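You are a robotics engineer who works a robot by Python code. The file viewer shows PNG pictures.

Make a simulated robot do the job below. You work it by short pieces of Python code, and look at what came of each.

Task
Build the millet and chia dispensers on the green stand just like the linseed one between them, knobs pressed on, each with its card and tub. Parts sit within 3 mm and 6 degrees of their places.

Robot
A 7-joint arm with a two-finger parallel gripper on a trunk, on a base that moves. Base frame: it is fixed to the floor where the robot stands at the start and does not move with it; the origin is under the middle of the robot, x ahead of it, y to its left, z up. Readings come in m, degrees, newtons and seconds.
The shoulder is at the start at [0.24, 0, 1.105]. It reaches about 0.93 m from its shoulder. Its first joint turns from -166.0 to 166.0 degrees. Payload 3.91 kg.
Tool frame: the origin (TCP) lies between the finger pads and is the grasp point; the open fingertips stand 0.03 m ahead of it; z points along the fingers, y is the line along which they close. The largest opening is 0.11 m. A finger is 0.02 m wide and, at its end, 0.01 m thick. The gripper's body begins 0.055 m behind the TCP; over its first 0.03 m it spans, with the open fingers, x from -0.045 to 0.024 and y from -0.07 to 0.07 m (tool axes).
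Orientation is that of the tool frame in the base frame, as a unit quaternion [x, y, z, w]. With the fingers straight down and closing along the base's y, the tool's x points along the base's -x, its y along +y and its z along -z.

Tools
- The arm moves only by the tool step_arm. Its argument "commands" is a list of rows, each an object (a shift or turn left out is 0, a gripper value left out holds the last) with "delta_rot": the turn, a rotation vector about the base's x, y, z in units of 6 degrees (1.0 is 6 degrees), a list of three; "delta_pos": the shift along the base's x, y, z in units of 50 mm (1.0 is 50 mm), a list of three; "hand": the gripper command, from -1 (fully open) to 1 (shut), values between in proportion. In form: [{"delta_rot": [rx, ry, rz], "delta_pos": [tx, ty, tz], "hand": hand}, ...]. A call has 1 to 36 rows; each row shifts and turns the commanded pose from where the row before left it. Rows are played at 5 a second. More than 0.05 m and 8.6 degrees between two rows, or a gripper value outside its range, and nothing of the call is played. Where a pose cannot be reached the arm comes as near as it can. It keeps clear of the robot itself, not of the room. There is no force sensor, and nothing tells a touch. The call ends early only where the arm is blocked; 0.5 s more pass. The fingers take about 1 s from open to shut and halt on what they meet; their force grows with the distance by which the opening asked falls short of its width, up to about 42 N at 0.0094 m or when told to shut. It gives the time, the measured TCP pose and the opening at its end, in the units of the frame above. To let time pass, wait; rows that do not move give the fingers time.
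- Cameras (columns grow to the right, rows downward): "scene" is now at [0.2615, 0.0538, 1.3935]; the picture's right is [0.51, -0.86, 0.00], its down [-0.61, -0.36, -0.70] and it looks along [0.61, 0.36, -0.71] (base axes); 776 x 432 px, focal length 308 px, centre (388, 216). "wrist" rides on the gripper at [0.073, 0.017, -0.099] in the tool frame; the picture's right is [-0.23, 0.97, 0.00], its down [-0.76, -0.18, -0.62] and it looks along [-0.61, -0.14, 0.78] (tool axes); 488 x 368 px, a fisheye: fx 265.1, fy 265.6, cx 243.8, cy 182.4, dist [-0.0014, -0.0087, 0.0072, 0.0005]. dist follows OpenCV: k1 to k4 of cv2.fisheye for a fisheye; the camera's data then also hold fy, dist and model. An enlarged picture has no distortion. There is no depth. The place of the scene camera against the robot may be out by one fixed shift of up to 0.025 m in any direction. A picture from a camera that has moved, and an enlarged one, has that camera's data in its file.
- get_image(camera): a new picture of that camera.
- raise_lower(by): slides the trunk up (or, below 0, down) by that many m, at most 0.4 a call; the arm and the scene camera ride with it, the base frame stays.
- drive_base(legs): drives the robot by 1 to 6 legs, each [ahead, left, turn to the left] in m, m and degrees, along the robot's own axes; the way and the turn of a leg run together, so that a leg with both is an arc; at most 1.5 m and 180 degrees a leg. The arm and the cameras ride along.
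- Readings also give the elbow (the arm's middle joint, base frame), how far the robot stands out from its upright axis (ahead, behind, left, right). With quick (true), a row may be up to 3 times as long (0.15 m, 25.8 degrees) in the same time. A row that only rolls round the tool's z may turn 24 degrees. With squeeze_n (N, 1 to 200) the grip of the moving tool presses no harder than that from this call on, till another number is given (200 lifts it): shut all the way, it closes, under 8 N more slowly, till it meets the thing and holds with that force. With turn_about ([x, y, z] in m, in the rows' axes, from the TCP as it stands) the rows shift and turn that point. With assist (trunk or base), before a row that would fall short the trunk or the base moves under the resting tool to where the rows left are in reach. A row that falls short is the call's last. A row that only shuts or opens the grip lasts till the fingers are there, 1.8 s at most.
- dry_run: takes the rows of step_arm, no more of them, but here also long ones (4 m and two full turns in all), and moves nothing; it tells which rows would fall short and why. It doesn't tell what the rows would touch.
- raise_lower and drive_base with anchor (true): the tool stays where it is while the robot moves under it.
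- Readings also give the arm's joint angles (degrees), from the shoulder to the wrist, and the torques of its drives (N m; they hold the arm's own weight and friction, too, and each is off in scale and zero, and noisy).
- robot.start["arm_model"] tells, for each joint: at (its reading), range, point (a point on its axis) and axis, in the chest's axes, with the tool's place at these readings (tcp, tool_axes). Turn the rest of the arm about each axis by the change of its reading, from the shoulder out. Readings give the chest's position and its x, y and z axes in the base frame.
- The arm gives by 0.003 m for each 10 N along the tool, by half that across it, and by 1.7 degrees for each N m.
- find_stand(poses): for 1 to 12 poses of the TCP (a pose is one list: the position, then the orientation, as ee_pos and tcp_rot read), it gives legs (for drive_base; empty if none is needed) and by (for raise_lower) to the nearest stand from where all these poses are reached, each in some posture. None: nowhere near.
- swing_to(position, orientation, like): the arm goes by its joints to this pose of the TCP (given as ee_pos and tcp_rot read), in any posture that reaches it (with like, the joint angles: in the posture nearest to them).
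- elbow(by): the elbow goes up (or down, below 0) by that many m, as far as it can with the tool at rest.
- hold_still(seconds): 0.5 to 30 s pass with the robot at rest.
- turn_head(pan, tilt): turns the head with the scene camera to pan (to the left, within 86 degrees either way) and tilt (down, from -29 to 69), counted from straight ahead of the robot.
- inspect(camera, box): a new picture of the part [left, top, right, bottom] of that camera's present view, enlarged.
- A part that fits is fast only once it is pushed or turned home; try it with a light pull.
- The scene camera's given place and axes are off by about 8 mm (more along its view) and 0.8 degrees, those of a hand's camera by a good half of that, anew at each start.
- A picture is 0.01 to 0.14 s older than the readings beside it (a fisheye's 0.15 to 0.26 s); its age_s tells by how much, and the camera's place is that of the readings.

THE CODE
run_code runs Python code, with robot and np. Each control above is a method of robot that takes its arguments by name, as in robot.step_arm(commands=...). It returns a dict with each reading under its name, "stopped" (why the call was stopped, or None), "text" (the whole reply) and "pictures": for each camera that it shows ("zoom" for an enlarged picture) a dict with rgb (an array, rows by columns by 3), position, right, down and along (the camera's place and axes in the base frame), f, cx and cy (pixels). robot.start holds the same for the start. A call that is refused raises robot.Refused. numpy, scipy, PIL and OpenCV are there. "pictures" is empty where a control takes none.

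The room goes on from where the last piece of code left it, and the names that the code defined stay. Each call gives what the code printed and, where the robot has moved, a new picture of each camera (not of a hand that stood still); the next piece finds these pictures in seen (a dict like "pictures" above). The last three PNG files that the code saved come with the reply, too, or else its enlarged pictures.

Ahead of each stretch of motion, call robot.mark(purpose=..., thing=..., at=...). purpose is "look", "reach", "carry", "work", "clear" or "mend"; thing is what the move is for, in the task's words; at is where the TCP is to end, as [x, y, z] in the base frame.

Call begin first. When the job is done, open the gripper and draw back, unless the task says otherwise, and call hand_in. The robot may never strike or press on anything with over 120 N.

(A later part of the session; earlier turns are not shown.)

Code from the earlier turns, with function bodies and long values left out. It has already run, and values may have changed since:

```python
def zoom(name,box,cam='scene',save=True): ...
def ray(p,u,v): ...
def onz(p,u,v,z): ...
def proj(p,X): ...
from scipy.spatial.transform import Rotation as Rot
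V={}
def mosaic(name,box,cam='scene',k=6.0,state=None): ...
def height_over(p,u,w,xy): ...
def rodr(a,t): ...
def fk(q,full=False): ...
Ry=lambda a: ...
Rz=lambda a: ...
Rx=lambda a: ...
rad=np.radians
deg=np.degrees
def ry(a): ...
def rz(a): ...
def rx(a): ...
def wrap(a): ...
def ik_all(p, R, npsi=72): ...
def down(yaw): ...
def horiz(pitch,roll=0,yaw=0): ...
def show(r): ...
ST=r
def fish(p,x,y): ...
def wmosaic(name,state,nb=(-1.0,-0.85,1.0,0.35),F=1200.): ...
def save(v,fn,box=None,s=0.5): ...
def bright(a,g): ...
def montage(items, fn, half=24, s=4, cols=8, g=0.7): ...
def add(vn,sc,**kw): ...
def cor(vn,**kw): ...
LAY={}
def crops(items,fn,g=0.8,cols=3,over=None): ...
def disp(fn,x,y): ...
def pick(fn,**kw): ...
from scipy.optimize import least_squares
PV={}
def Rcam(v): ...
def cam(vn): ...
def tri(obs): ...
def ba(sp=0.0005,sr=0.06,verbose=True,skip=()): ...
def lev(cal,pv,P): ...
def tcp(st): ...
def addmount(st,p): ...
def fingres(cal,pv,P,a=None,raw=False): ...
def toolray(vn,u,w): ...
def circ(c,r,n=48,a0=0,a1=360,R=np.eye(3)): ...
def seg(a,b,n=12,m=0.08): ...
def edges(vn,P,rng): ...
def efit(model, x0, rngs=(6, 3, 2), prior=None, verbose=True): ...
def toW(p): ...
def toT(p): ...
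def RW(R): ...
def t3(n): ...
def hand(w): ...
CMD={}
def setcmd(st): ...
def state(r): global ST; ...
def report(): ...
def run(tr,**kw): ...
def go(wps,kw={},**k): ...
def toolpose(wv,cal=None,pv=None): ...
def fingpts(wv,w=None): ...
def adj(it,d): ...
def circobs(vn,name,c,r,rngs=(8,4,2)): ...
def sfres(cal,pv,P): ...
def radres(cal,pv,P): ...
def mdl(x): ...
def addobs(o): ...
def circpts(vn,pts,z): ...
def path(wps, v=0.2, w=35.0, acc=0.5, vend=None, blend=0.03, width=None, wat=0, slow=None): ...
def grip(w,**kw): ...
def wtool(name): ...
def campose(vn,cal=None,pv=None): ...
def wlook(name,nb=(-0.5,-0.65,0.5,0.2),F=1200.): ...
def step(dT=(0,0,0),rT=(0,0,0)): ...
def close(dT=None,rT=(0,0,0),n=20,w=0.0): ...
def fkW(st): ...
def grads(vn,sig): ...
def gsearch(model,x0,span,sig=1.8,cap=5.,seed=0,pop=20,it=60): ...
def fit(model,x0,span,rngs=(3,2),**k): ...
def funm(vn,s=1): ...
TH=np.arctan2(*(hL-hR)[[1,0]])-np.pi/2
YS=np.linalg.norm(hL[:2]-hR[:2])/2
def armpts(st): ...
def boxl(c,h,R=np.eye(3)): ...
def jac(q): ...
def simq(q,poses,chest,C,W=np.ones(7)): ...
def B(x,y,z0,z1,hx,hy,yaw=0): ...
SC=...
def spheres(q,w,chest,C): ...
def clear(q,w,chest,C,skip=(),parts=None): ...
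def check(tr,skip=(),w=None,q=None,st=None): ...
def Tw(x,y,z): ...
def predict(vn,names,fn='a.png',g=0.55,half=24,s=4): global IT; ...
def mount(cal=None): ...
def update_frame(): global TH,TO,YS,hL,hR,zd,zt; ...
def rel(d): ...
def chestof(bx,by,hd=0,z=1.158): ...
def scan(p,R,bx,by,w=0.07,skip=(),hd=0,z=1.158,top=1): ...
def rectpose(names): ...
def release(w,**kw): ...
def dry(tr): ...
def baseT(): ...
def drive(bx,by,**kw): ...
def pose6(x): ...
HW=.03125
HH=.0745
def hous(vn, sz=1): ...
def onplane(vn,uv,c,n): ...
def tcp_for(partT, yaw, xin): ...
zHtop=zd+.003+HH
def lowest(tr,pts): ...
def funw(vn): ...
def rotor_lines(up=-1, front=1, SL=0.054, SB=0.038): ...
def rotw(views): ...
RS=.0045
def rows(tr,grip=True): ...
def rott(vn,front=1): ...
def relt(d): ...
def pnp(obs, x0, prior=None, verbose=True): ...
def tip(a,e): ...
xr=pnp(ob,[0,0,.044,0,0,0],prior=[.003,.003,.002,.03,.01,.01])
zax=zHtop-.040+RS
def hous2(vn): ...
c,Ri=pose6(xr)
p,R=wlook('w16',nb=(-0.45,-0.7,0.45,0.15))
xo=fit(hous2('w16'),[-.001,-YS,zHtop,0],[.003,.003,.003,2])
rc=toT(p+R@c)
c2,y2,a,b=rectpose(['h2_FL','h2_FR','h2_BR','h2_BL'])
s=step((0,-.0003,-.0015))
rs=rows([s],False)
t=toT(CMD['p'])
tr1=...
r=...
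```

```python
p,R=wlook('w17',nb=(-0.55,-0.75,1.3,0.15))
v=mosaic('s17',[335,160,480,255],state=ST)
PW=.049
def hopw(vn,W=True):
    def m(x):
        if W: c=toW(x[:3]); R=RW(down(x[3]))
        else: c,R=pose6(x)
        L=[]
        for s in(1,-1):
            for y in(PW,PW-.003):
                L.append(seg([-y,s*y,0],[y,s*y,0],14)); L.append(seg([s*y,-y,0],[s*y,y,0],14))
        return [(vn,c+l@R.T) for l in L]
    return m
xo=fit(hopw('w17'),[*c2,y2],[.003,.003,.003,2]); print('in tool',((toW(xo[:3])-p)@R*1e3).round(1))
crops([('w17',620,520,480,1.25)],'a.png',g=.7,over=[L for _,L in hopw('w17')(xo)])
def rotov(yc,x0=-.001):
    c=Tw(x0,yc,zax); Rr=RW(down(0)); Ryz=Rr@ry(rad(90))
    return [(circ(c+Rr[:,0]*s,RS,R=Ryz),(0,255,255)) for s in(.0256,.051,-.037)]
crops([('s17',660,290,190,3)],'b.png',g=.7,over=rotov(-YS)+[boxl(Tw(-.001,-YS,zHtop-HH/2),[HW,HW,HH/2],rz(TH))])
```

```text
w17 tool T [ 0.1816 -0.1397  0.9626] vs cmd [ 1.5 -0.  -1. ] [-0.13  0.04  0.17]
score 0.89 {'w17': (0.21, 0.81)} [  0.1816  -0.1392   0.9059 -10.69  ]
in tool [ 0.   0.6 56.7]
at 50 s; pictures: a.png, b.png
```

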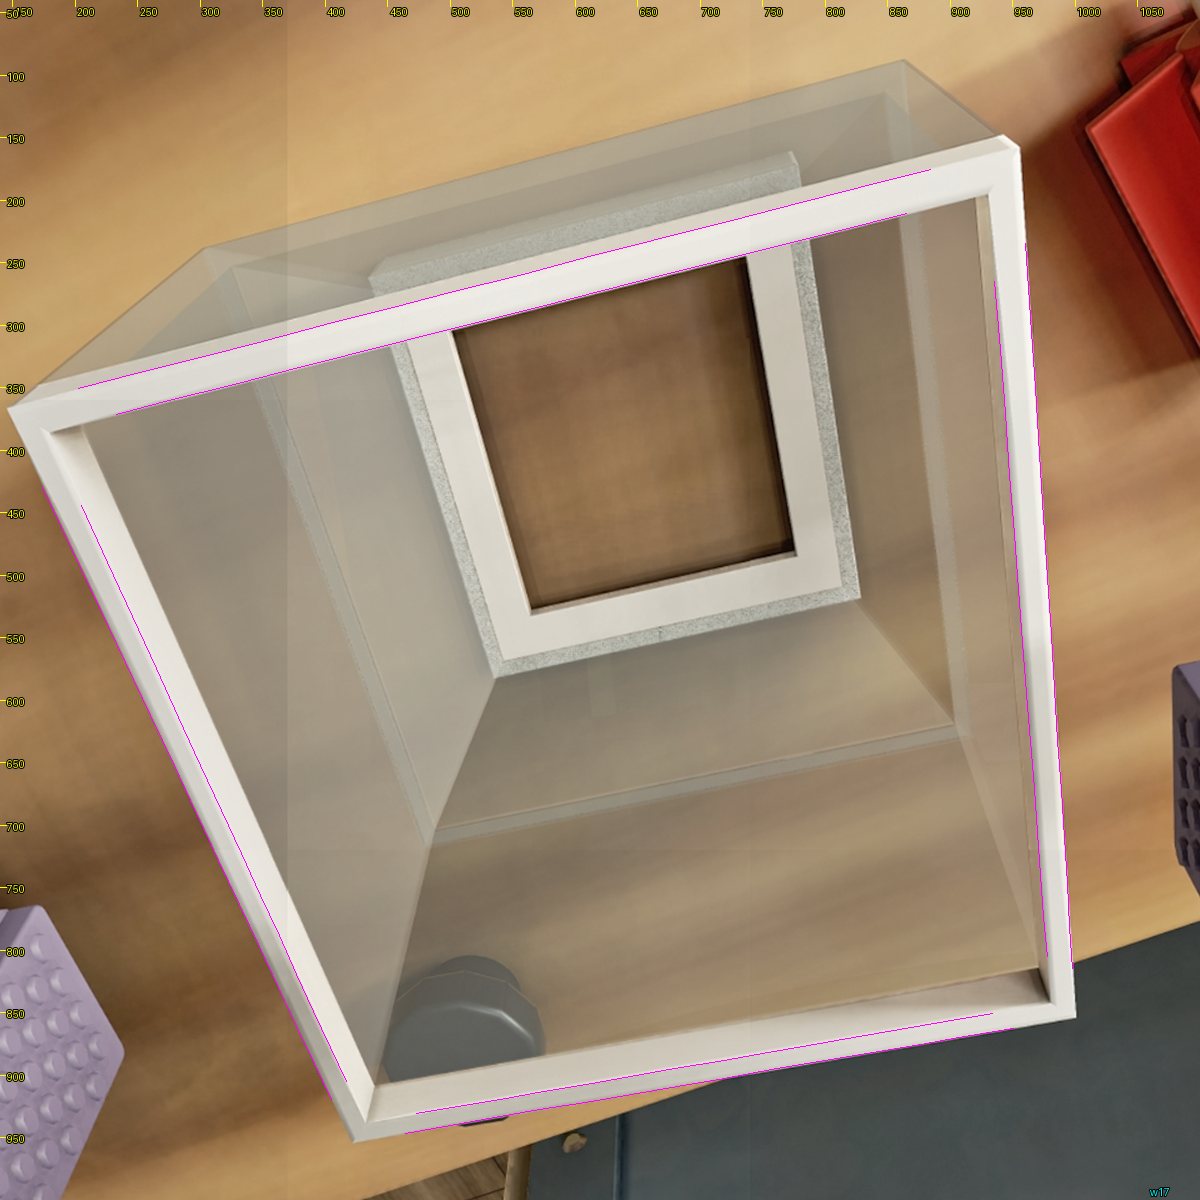

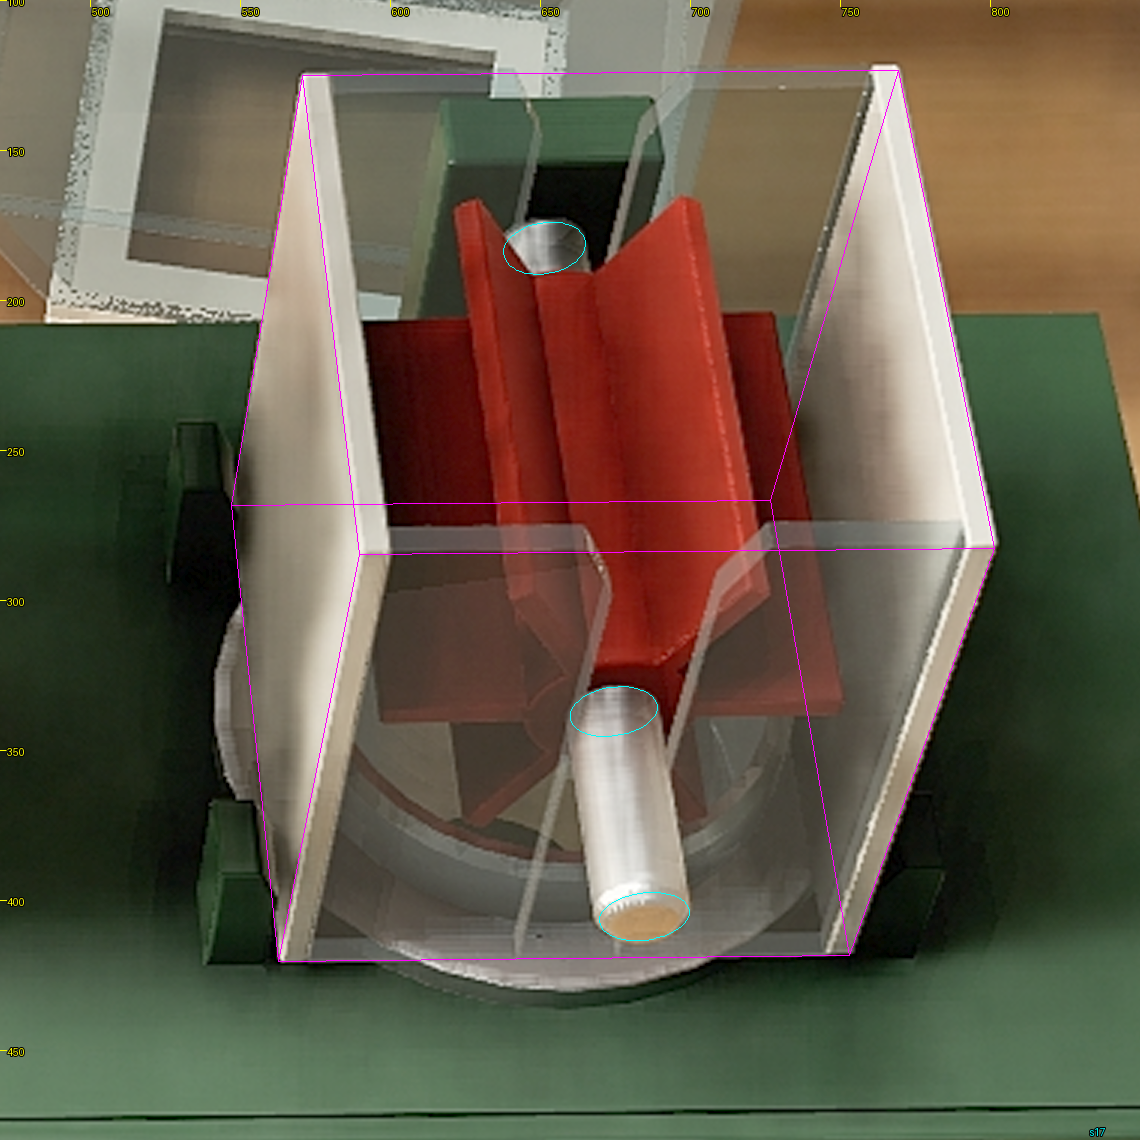

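```python
r=go([(relt([0,.0005,.050]),None)],v=0.07,acc=0.25,slow=(0.005,0.04))
r=close(n=25)
p,R=wlook('w18',nb=(-0.72,-0.72,0.55,0.3))
xp=fit(hopw('w18t',False),[0,0,.005,0,0,0],[.003,.002,.004,.015,.015,.015]); print(deg(xp[3:]))
crops([('w18t',760,610,700,0.95)],'a.png',g=.7,over=[L for _,L in hopw('w18t',False)(xp)])
```

```text
t 51.8 stop None T [ 0.182  -0.1384  0.9124] err mm [ 1.8  0.8 -1.2] deg [-0.11  0.02  0.17] w 0.1094 
 q [55.1, 96.6, -102.6, 89.5, 96.9, -77.7, 42.4] tau [-1.08, 17.3, 9.02, -1.41, -0.08, 0.11, 0.02] elbowT [-0.136 -0.296  1.189] chest z 1.1574
t 52.7 stop None T [ 0.182  -0.1385  0.9124] err mm [ 1.8  0.7 -1.2] deg [-0.11  0.02  0.17] w 0.098 
 q [55.1, 96.6, -102.6, 89.5, 96.9, -77.7, 42.4] tau [-1.3, 17.4, 9.29, -1.09, 0.01, 0.1, -0.02] elbowT [-0.136 -0.296  1.189] chest z 1.1574
w18 tool T [ 0.1823 -0.139   0.9121] vs cmd [ 2.1  0.2 -1.5] [-0.13  0.1   0.15]
score 0.9 {'w18t': (0.42, 0.66)} [0.0006 0.0001 0.0034 0.0062 0.0002 0.0048]
[0.35471075 0.01281017 0.27536038]
at 53 s; pictures: scene, wrist, a.png
```

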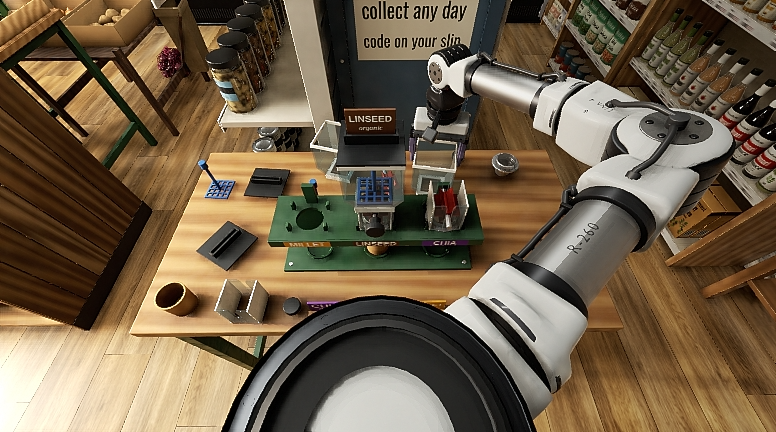

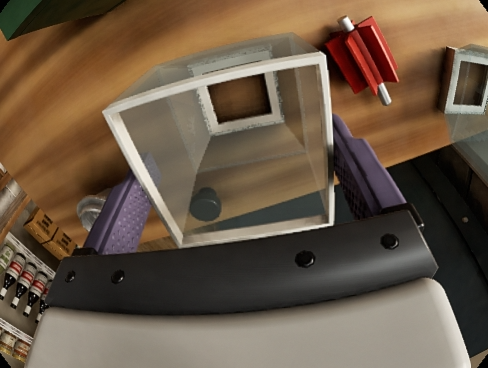

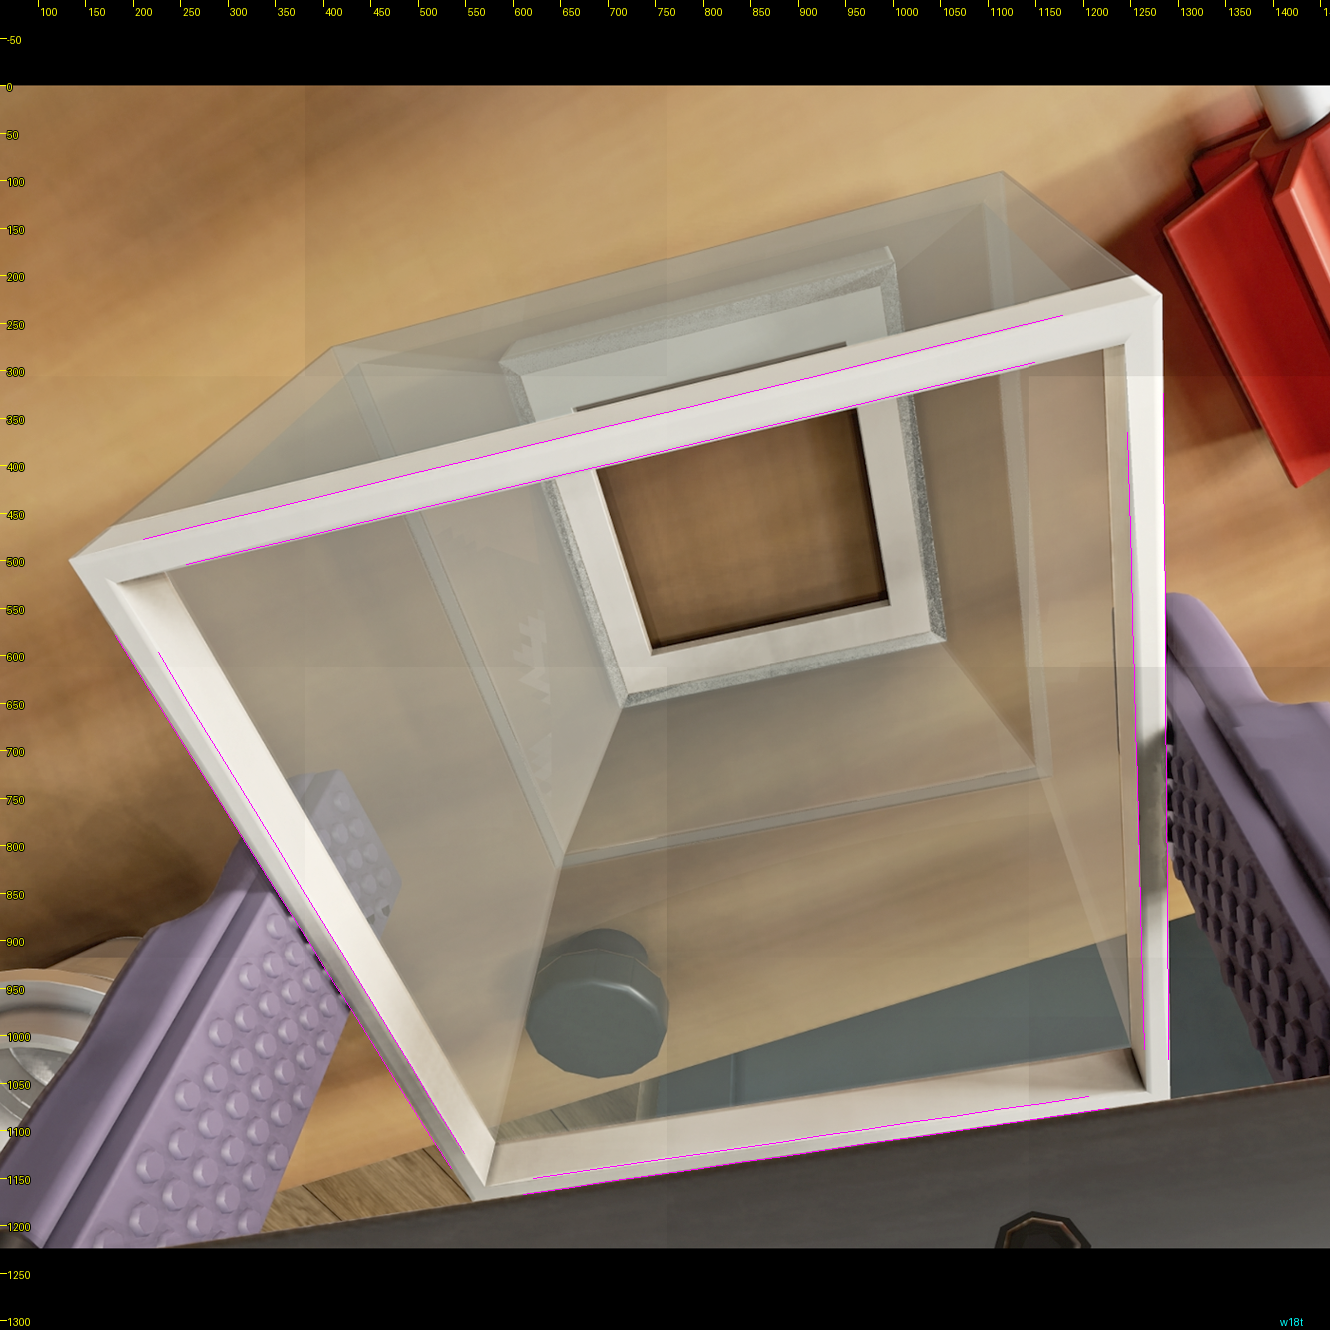

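```python
SC.pop('hop2')
zPtop=1.101
pg,Rg=tcp_for([-.001,-YS,zPtop],0,np.r_[xp[:3],0,0,0]); g=toT(pg); print(g)
t=toT(CMD['p'])
tr=path([(Tw(t[0],t[1]-.002,1.06),None),(Tw(t[0]-.03,t[1]-.004,1.14),RW(down(-5))),(Tw(g[0]+.01,g[1],1.14),Rg),(Tw(g[0],g[1],g[2]+.02),None)],v=0.2,w=40,blend=0.02,slow=(.005,.04))
Q=check(tr); print(lowest(tr,[[0,0,.134]]))
robot.mark(purpose='carry',thing='hopper',at=list(pg))
if dry(tr): r=run(tr)
```

```text
[-0.00043993 -0.13517271  1.10443353]
13 rows; clear {'finger': (0.026, 'finger', 'lin', 11), 'hand': (0.037, 'body', 'linC', 12), 'arm': (0.095, 'flange', 'linC', 12)} 
 q end [ 83. 112. -74. 120. 117. -92.  40.] limit margin [ 81.  10.  45.  27.  46.  21. 129.]
[[ 0.18  -0.139  0.925  0.791]
 [ 0.18  -0.14   0.955  0.821]
 [ 0.18  -0.14   0.994  0.86 ]
 [ 0.18  -0.141  1.032  0.898]
 [ 0.176 -0.141  1.07   0.936]
 [ 0.163 -0.142  1.107  0.973]
 [ 0.145 -0.143  1.136  1.002]
 [ 0.109 -0.141  1.14   1.006]
 [ 0.07  -0.139  1.14   1.006]
 [ 0.037 -0.137  1.14   1.006]
 [ 0.015 -0.136  1.137  1.003]
 [ 0.003 -0.135  1.13   0.996]
 [-0.    -0.135  1.124  0.99 ]]
['every row is in reach']
t 55.7 stop None T [ 0.0007 -0.1356  1.1242] err mm [ 1.1 -0.5 -0.2] deg [-0.14 -0.21 -0.03] w 0.0977 
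 q [82.0, 108.3, -72.1, 120.5, 114.7, -95.2, 41.6] tau [-1.19, 11.57, 8.64, -3.84, -0.02, 0.03, -0.05] elbowT [-0.29  -0.349  1.282] chest z 1.1569
at 56 s; pictures: scene, wrist
```

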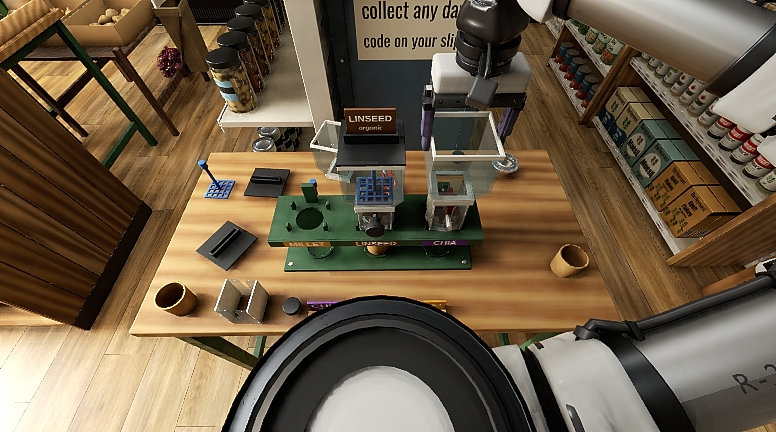

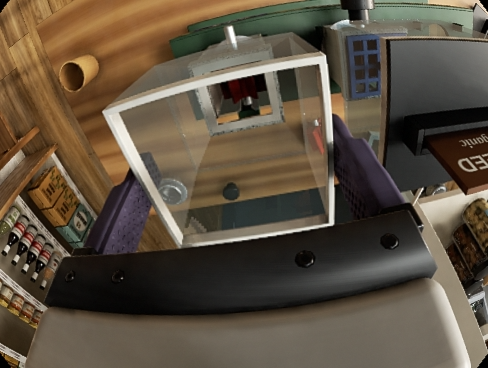

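```python
p,R=wlook('w19',nb=(-0.4,-0.8,0.4,-0.1),F=1500.)
v=mosaic('s19',[335,100,510,250],state=ST)
hb=[(boxl(Tw(-.001,-YS,zHtop-HH/2),[HW,HW,HH/2],rz(TH)),(0,255,255))]
c,Ri=pose6(np.r_[xp[:3],0,0,0]); 
def sq(c,h,R): return c+np.array([[h,h,0],[h,-h,0],[-h,-h,0],[-h,h,0],[h,h,0]])@R.T
ov=hb+[sq(p+R@(c+[0,0,z]),h,R) for z,h in((0,.049),(.130,.036),(.117,.036),(.117,.025))]
crops([('w19',580,480,380,1.6)],'a.png',g=.7,over=ov)
crops([('s19',690,600,210,2.8)],'b.png',g=.7,over=ov)
crops([('w19',580,480,380,1.6)],'c.png',g=.7)
```

```text
w19 tool T [ 0.0002 -0.1348  1.123 ] vs cmd [ 0.6  0.4 -1.4] [-0.11 -0.21 -0.05]
at 56 s; pictures: a.png, b.png, c.png
```

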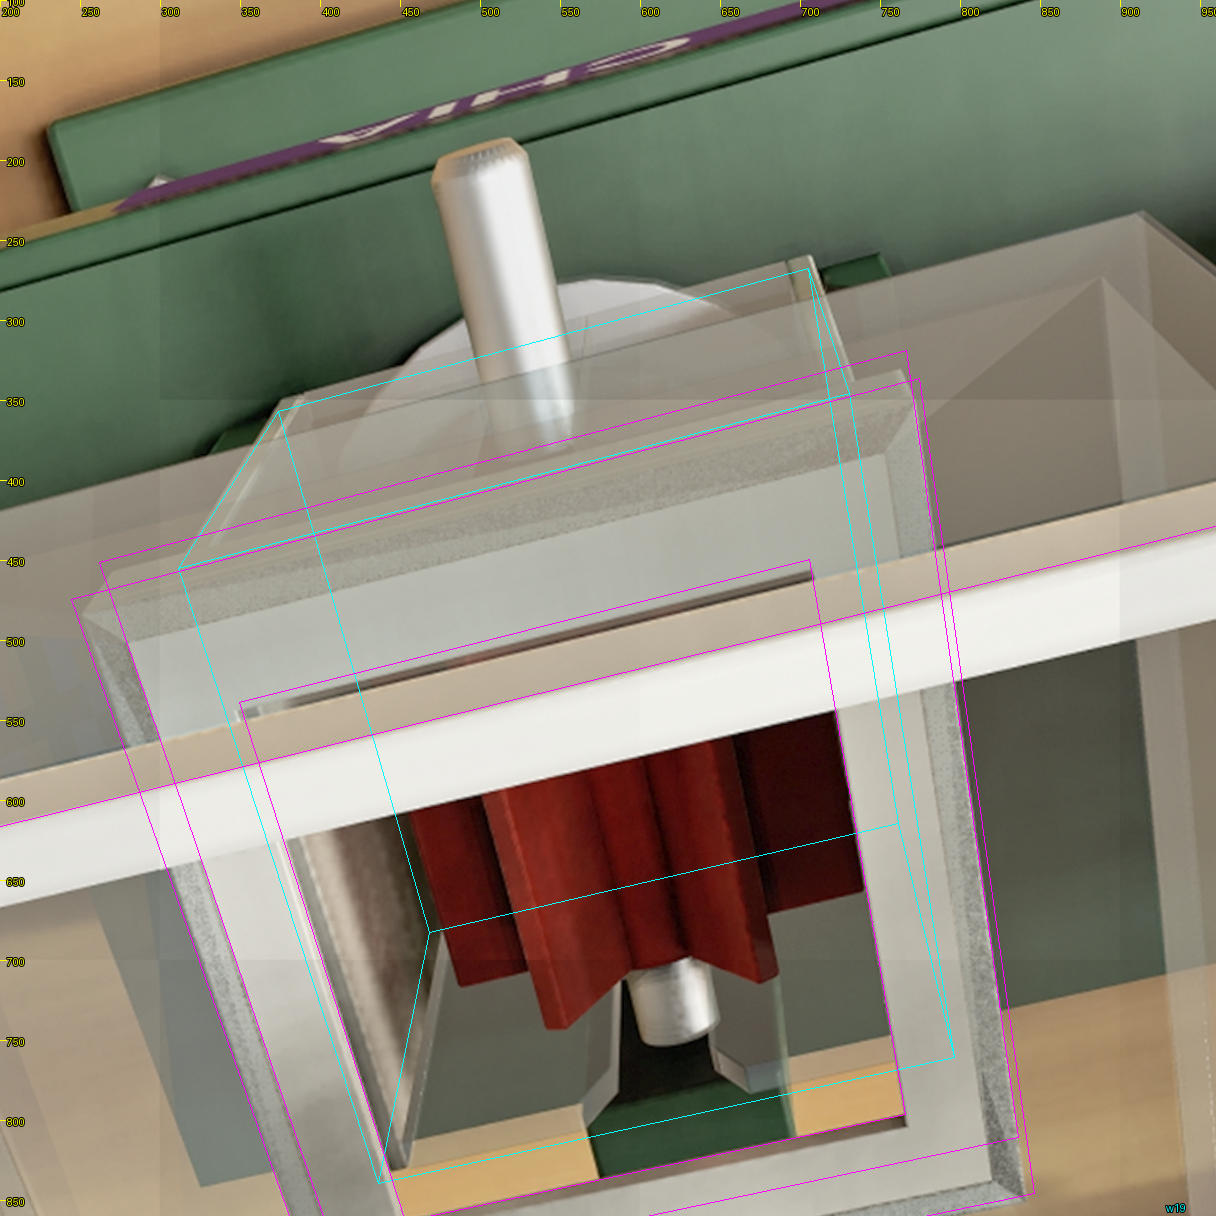

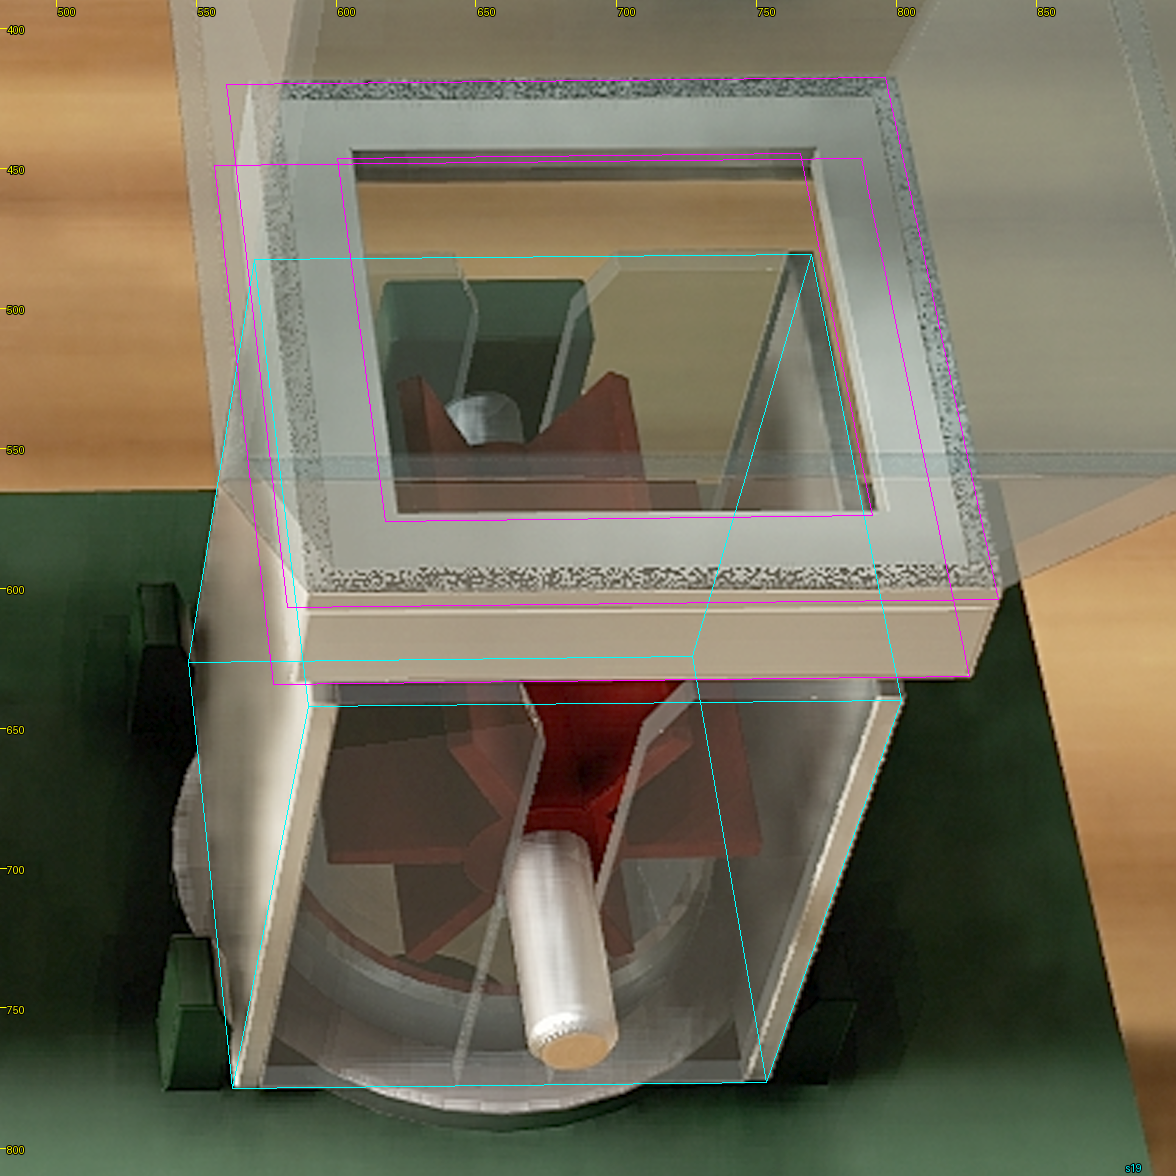

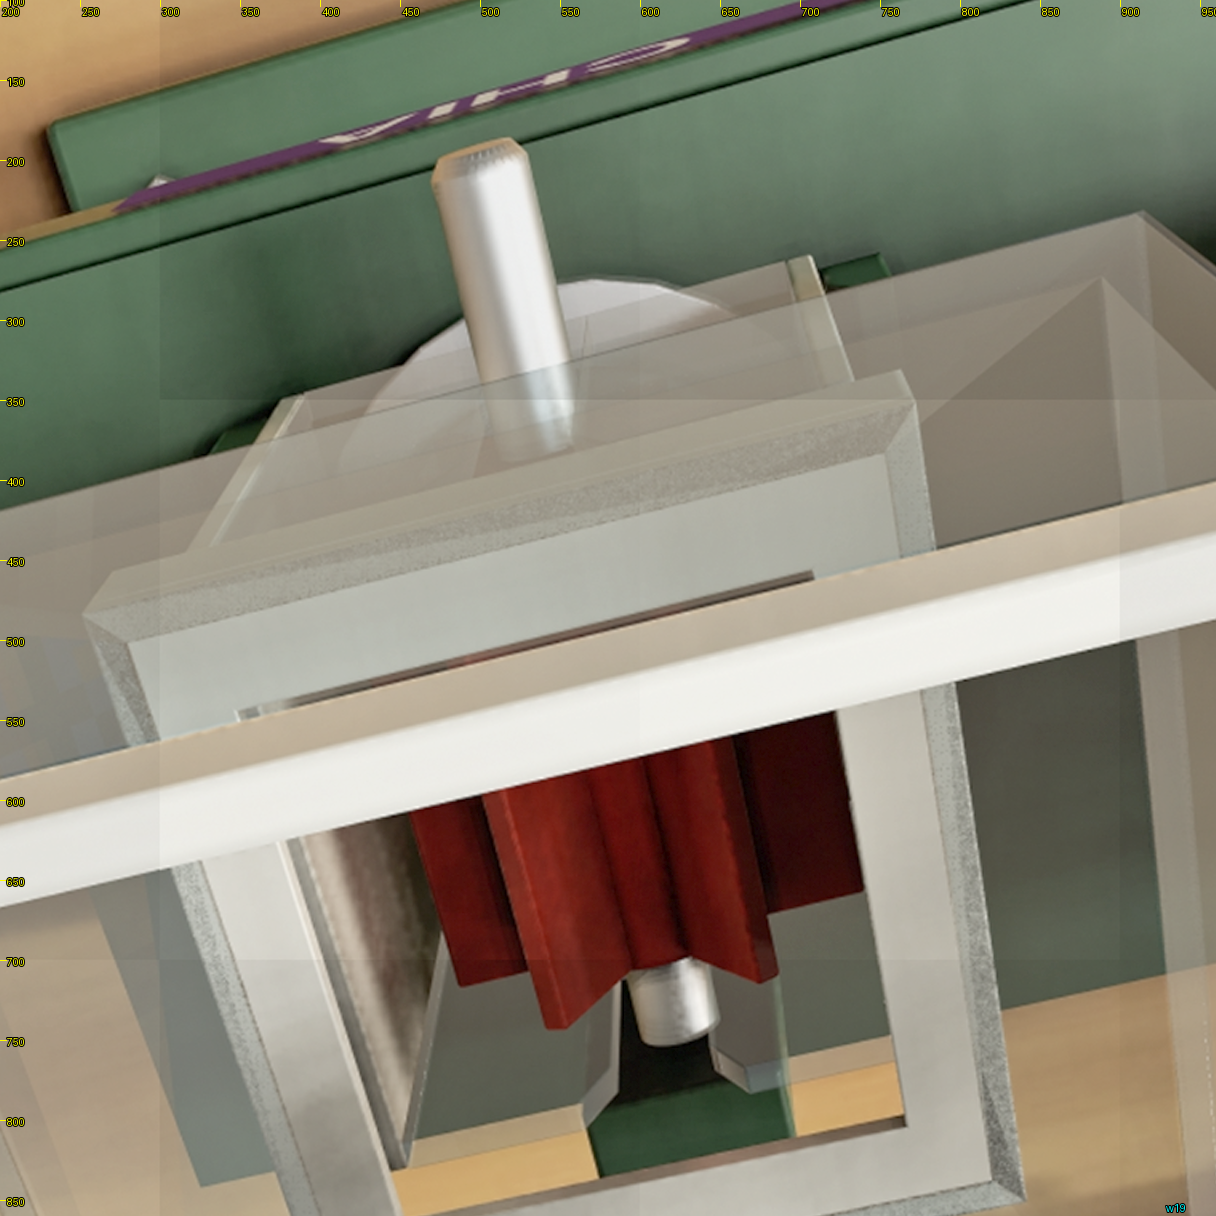

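```python
def joint(obsH,obsP,wv,xH0,xP0,dims0,dimsd):
    # part frames tool-like (x to the front, y left, z down), T coordinates; obsP points are functions of dims
    def fr(x): return toW(x[:3]),Rot.from_rotvec(rz(TH)@x[3:6]).as_matrix()@RW(down(0))
    def res(x):
        pv=dict(PV); pv[wv]=x[12:18]; o=[]
        for obs,xx in((obsH,x[:6]),(obsP,x[6:12])):
            c,R=fr(xx)
            for vn,uv,X in obs:
                X=np.array(X(x[18:]) if callable(X) else X,float); p,Rc=campose(vn,None,pv); Y=(c+R@X-p)@Rc; v=V[vn]
                o.append(Y[:2]/Y[2]*v['f']+[v['cx'],v['cy']]-uv)
        return np.r_[np.ravel(o),(x[:6]-xH0)/np.r_[.001,.001,.0005,.002,.002,.01],(x[6:12]-xP0)/np.r_[.005,.005,.002,.01,.01,.01],x[12:18]/np.r_[[.0008]*3,[.0012]*3],(x[18:]-dims0)/dimsd]
    s=least_squares(res,np.r_[xH0,xP0,np.zeros(6),dims0],x_scale=.001); x=s.x; n=2*(len(obsH)+len(obsP))
    sd=np.sqrt(np.diag(np.linalg.inv(s.jac.T@s.jac)))
    print('H',x[:3].round(4),deg(x[3:6]).round(2),'P',x[6:9].round(4),deg(x[9:12]).round(2),'pv',(x[12:15]*1e3).round(1),'dims',x[18:].round(4),'\n res',s.fun[:n].round(1),'sd',(sd[:12]*1e3).round(1))
    return x
def O(fn,q,X): return (*disp(fn,*q),X)
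oH=[O('c',(281,400),[HW,-HW,HH]),O('c',(811,255),[HW,HW,HH]),O('c',(587,1129),[-HW,-.009,0]),O('c',(749,1092),[-HW,.009,0]),
    O('b',(311,704),[HW,HW,0]),O('b',(903,700),[HW,-HW,0]),O('b',(233,1087),[HW,HW,HH]),O('b',(767,1081),[HW,-HW,HH]),O('b',(455,253),[-HW,.009,0]),O('b',(618,250),[-HW,-.009,0])]
ho=lambda sx,sy:(lambda d:[sx*d[0],sy*d[0],-d[2]]); ft=lambda sx,sy:(lambda d:[sx*d[1],sy*d[1],-d[2]]); fb=lambda sx,sy:(lambda d:[sx*d[1],sy*d[1],0])
oP=[O('c',(236,711),ho(1,-1)),O('c',(812,570),ho(1,1)),O('c',(907,1128),ho(-1,1)),O('c',(83,613),ft(1,-1)),O('c',(916,402),ft(1,1)),O('c',(1026,1199),ft(-1,1)),O('c',(112,572),fb(1,-1)),O('c',(902,369),fb(1,1)),
    O('b',(350,149),ho(-1,1)),O('b',(817,147),ho(-1,-1)),O('b',(888,511),ho(1,-1)),O('b',(395,514),ho(1,1)),O('b',(308,592),ft(1,1)),O('b',(999,587),ft(1,-1)),O('b',(893,75),ft(-1,-1)),O('b',(283,682),fb(1,1)),O('b',(971,677),fb(1,-1))]
xj=joint(oH,oP,'w19',np.array([-.001,-YS,zHtop,0,0,0]),np.array([0,-YS,.990,0,0,0]),np.array([.025,.035,.014]),np.array([.002,.002,.003]))
```

```text
H [-0.0011 -0.1354  0.9809] [-0.04 -0.01  0.02] P [ 0.0024 -0.1365  0.9865] [ 0.16 -0.02 -0.3 ] pv [ 1.  -1.1  0.1] dims [0.0254 0.0357 0.0148] 
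 res [ 0.2 -0.1  1.5  0.1 -1.2  0.5  1.5  0.7  0.2  0.6  1.  -0.3  1.   0.1  1.1  0.1  0.4  1.1 -0.5  1.6  0.3 -0.5  0.  -0.6 -0.5 -1.3 -0.7  0.7 -0.6  0.4 -0.2  0.7  0.5 -0.5 -0.6  0.2 -1.4 -0.8 -1.1
 -0.7 -0.5 -0.2 -0.7 -0.5 -2.2 -0.   1.5  0.7  0.3  0.1  0.6 -0.9 -0.2 -0.2] sd [0.3 0.1 0.4 1.6 1.7 2.3 0.4 0.2 0.5 4.  3.7 1.7]
at 56 s; pictures: none, as the robot has not moved
```

```python
LAY['x']=([('w18t',760,610,700,0.95)],1,1330)
for z in(.1188,.1228):
    A_=np.array([onz(cam('w18t'),*disp('x',*q)[1],z) for q in[(573,408),(846,342),(891,604),(652,656),(499,362),(895,262),(946,641),(623,708)]]); print('w18',(A_[:,:2]*1e3).round(1).tolist(),A_[:4].mean(0),A_[4:].mean(0))
    A_=np.array([onz(cam('w19t'),*disp('c',*q)[1],z) for q in[(236,711),(812,570),(907,1128),(83,613),(916,402),(1026,1199)]]); print('w19',(A_[:,:2]*1e3).round(1).tolist())
c,Ri=pose6(xp)
crops([('s19',720,230,290,2)],'a.png',g=.7,over=[sq(p+R@c,.049,R@Ri)]+[(x[None],(0,255,0)) for x in fingpts('w19').values()])
crops([('s1',1590,720,190,3)],'b.png',g=.7,over=[sq(Tw(0,0,z),.0353,rz(TH)) for z in(.9717,.9865)])
```

```text
w18 [[25.3, -24.8], [24.9, 25.2], [-24.7, 25.2], [-24.8, -24.9], [35.6, -35.0], [35.2, 35.5], [-35.2, 34.9], [-35.1, -34.5]] [0.00017547 0.00015283 0.1188    ] [0.00011675 0.0002121  0.1188    ]
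w19 [[25.3, -25.0], [25.1, 25.1], [-25.1, 25.0], [35.6, -34.9], [35.3, 35.5], [-35.0, 35.1]]
w18 [[24.4, -25.7], [24.0, 25.2], [-26.5, 25.2], [-26.7, -25.8], [34.8, -36.1], [34.4, 35.7], [-37.2, 35.1], [-37.1, -35.5]] [-0.00120238 -0.00027272  0.1228    ] [-0.00126219 -0.00021236  0.1228    ]
w19 [[24.4, -25.9], [24.2, 25.2], [-27.0, 25.0], [34.9, -36.0], [34.6, 35.7], [-37.0, 35.4]]
at 56 s; pictures: a.png, b.png
```

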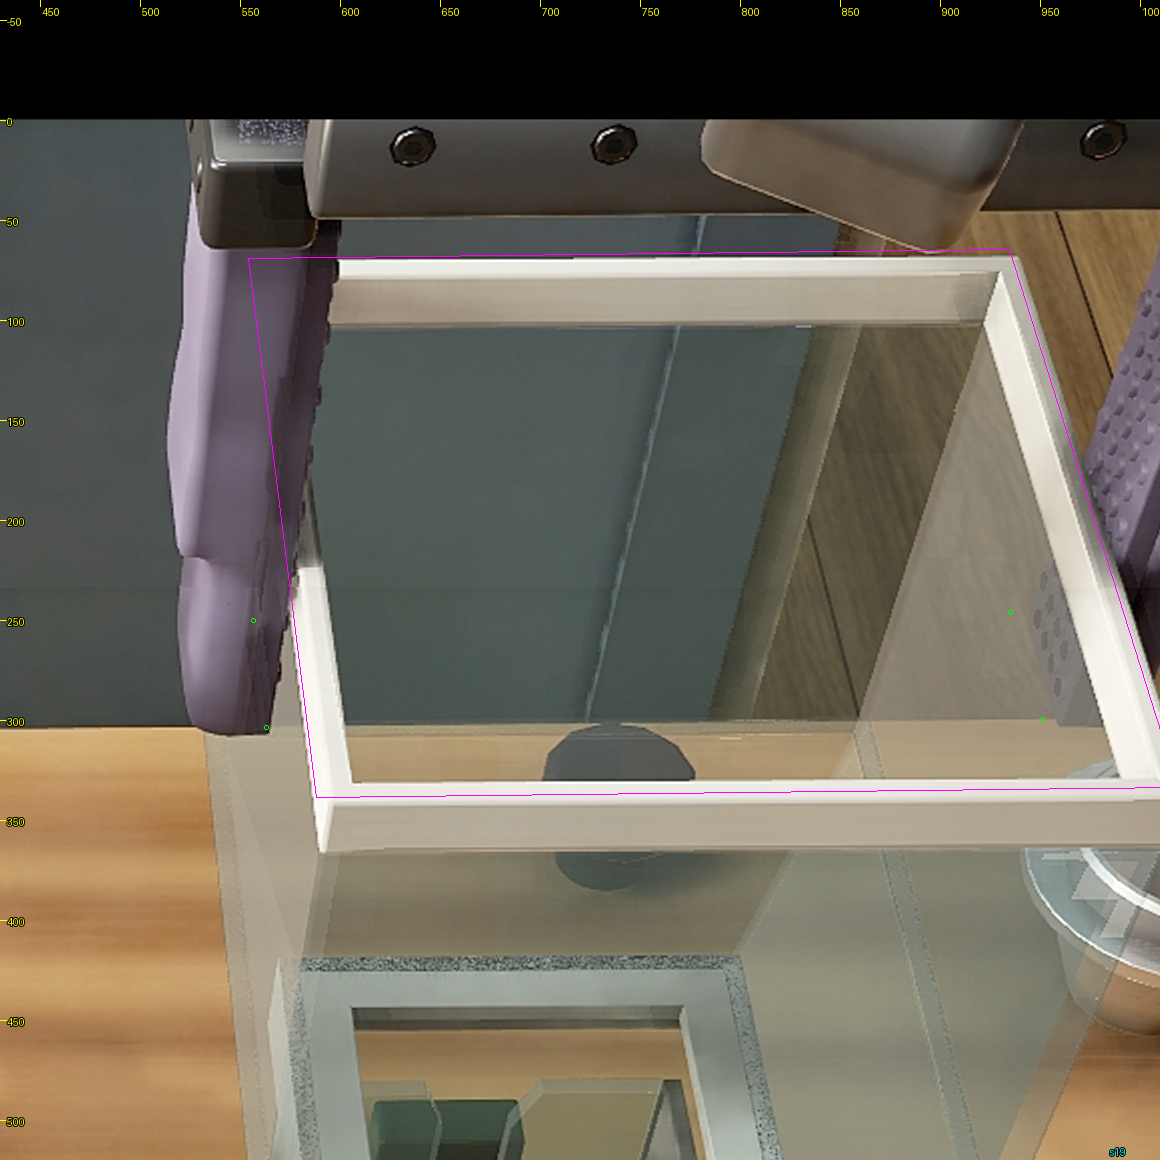

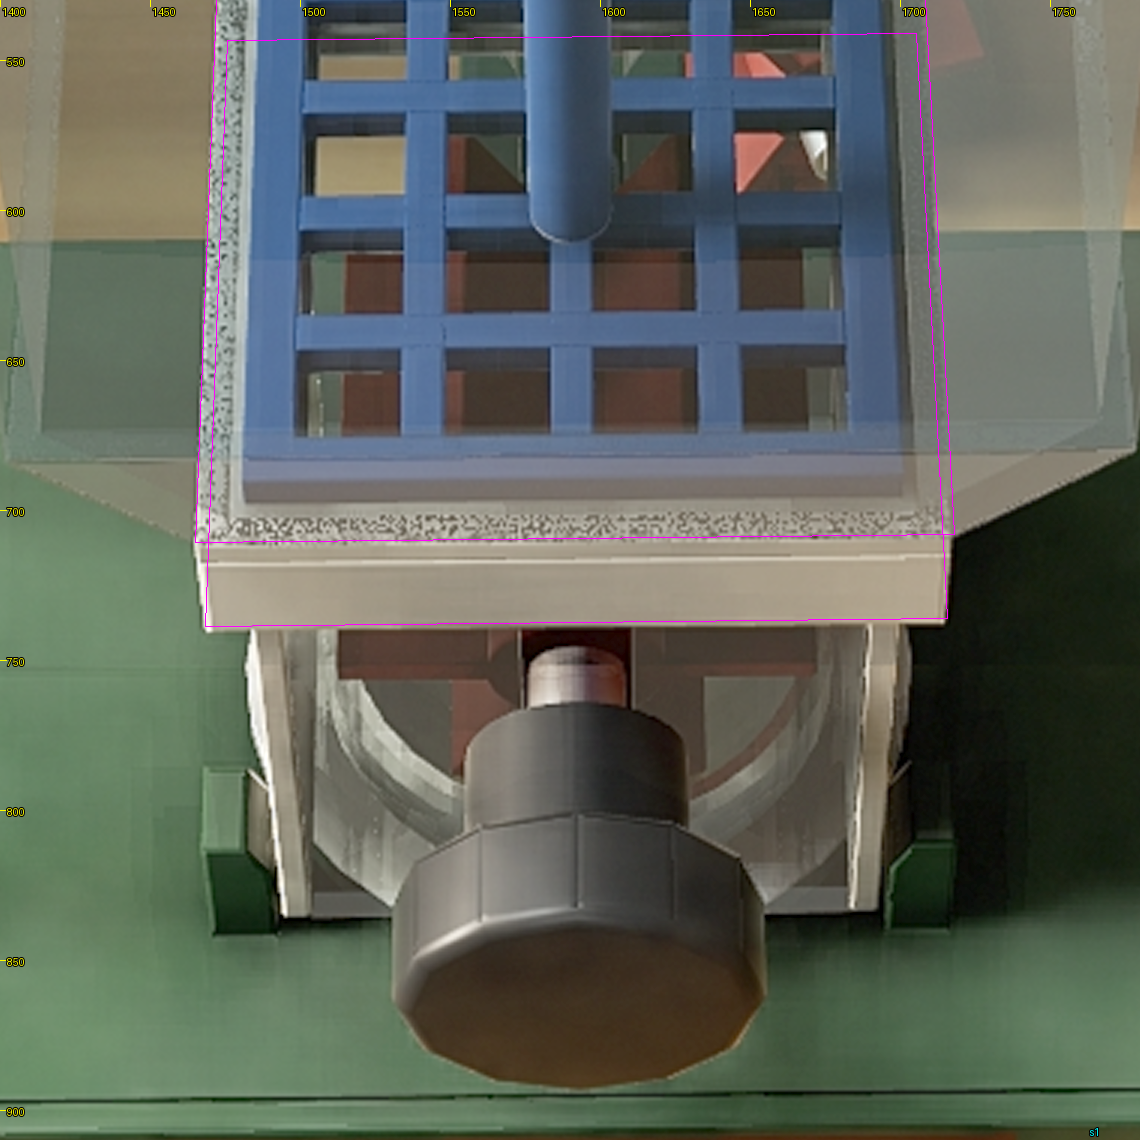

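```python
def joint2(obsH,obsT,wv,xH0,sH=np.r_[.001,.001,.0005,.002,.002,.01],sv=None):
    # obsH: points of a resting part; obsT: points fixed in the tool frame
    def fr(x): return toW(x[:3]),Rot.from_rotvec(rz(TH)@x[3:6]).as_matrix()@RW(down(0))
    def res(x):
        pv=dict(PV); pv[wv]=x[6:12]; o=[]
        if sv: pv[sv]=x[12:18]
        for obs,(c,R) in((obsH,fr(x[:6])),(obsT,toolpose(wv,None,pv))):
            for vn,uv,X in obs:
                p,Rc=campose(vn,None,pv); Y=(c+R@np.array(X,float)-p)@Rc; v=V[vn]; o.append(Y[:2]/Y[2]*v['f']+[v['cx'],v['cy']]-uv)
        return np.r_[np.ravel(o),(x[:6]-xH0)/sH,x[6:12]/np.r_[[.001]*3,[.002]*3],x[12:18]/np.r_[[.0003]*3,[.0005]*3]]
    s=least_squares(res,np.r_[xH0,np.zeros(12)],x_scale=.001); x=s.x; n=2*(len(obsH)+len(obsT)); PV[wv]=x[6:12]
    if sv: PV[sv]=x[12:18]
    print('H',x[:3].round(4),deg(x[3:6]).round(2),'pv',(x[6:9]@rz(TH)*1e3).round(1),deg(x[9:12]@rz(TH)).round(2),'\n res',s.fun[:n].round(1)); return x
dm=[.025,.0352,.0148]
oT=[(vn,uv,np.array(X(dm))+[.0001,.0001,.1336]) for vn,uv,X in oP if vn=='s19']
for ob in (oT,[]):
    xj=joint2(oH,ob,'w19',np.array([-.001,-YS,zHtop,0,0,0]),sv='s19'); p,R=toolpose('w19'); print('foot',toT(p+R@[.0001,.0001,.1336]).round(4))
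```

```text
H [-0.0018 -0.135   0.9811] [-0.02 -0.12 -0.05] pv [ 0.  -1.2 -1.5] [ 0.09 -0.14 -0.15] 
 res [-1.2 -0.2  2.  -0.9 -0.9  2.9  2.4  2.9 -0.1  1.8  0.9  1.3  0.6  0.9  0.9  1.2  0.5  1.9 -0.3  2.5 -0.1 -0.5 -1.7 -0.9 -1.5 -1.4  0.5 -1.2 -0.7 -0.7  0.3 -0.7 -0.4 -0.3  2.2 -1.7 -1.4 -1.6]
foot [ 0.0011 -0.1359  0.988 ]
H [-0.001  -0.1351  0.9807] [0.   0.01 0.05] pv [ 0.6 -0.7  0.5] [ 0.02 -0.08 -0.08] 
 res [ 0.1  0.2  0.6  0.1 -1.6 -0.1  0.8  0.1 -0.3  0.1  0.4 -0.8  0.4 -0.4  0.5 -0.4 -0.2  0.7 -1.1  1.1]
foot [ 0.0014 -0.1357  0.99  ]
at 56 s; pictures: none, as the robot has not moved
```

```python
r=go([(rel([-.0026,.0007,-.005]),None)],v=0.02,acc=0.1)
p,R=wlook('w20',nb=(-0.3,-0.75,0.25,-0.15),F=1500.)
v=mosaic('s20',[400,165,490,245],state=ST)
def footm(wv,views,Hy):
    # x: offset of the wrist view's pose (T axes) and the housing's x,y
    def m(x):
        L=[]; c=Tw(x[0],x[1],x[2]); Rh=RW(down(0))
        for s in(1,-1):
            L.append(seg([HW,s*HW,.035],[HW,s*HW,HH],10)); L.append(seg([HW,s*(HW-.003),.035],[HW,s*(HW-.003),HH],10))
        L.append(seg([HW,-HW,HH],[HW,-.022,HH],5));L.append(seg([HW,HW,HH],[HW,.022,HH],5))
        return [(wv,c+l@Rh.T) for l in L]
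    return m
ov=hb+[sq(p+R@[.0001,.0001,z],h,R) for z,h in((.1336,.0352),(.1188,.025))]
crops([('w20',420,450,400,1.5)],'c.png',g=.7,over=ov); crops([('s20',290,230,200,2.8)],'b.png',g=.7,over=ov)
```

```text
t 56.5 stop None T [-0.0038 -0.1341  1.1183] err mm [-0.7  0.4 -1.1] deg [-0.14 -0.21 -0.03] w 0.0977 
 q [82.2, 107.9, -72.4, 121.3, 114.2, -94.8, 42.0] tau [-1.65, 12.07, 8.71, -3.6, 0.01, 0.08, 0.01] elbowT [-0.292 -0.348  1.277] chest z 1.1569
w20 tool T [-0.0021 -0.1352  1.119 ] vs cmd [ 1.  -0.7 -0.4] [-0.13 -0.13 -0.08]
at 57 s; pictures: scene, wrist, c.png, b.png
```

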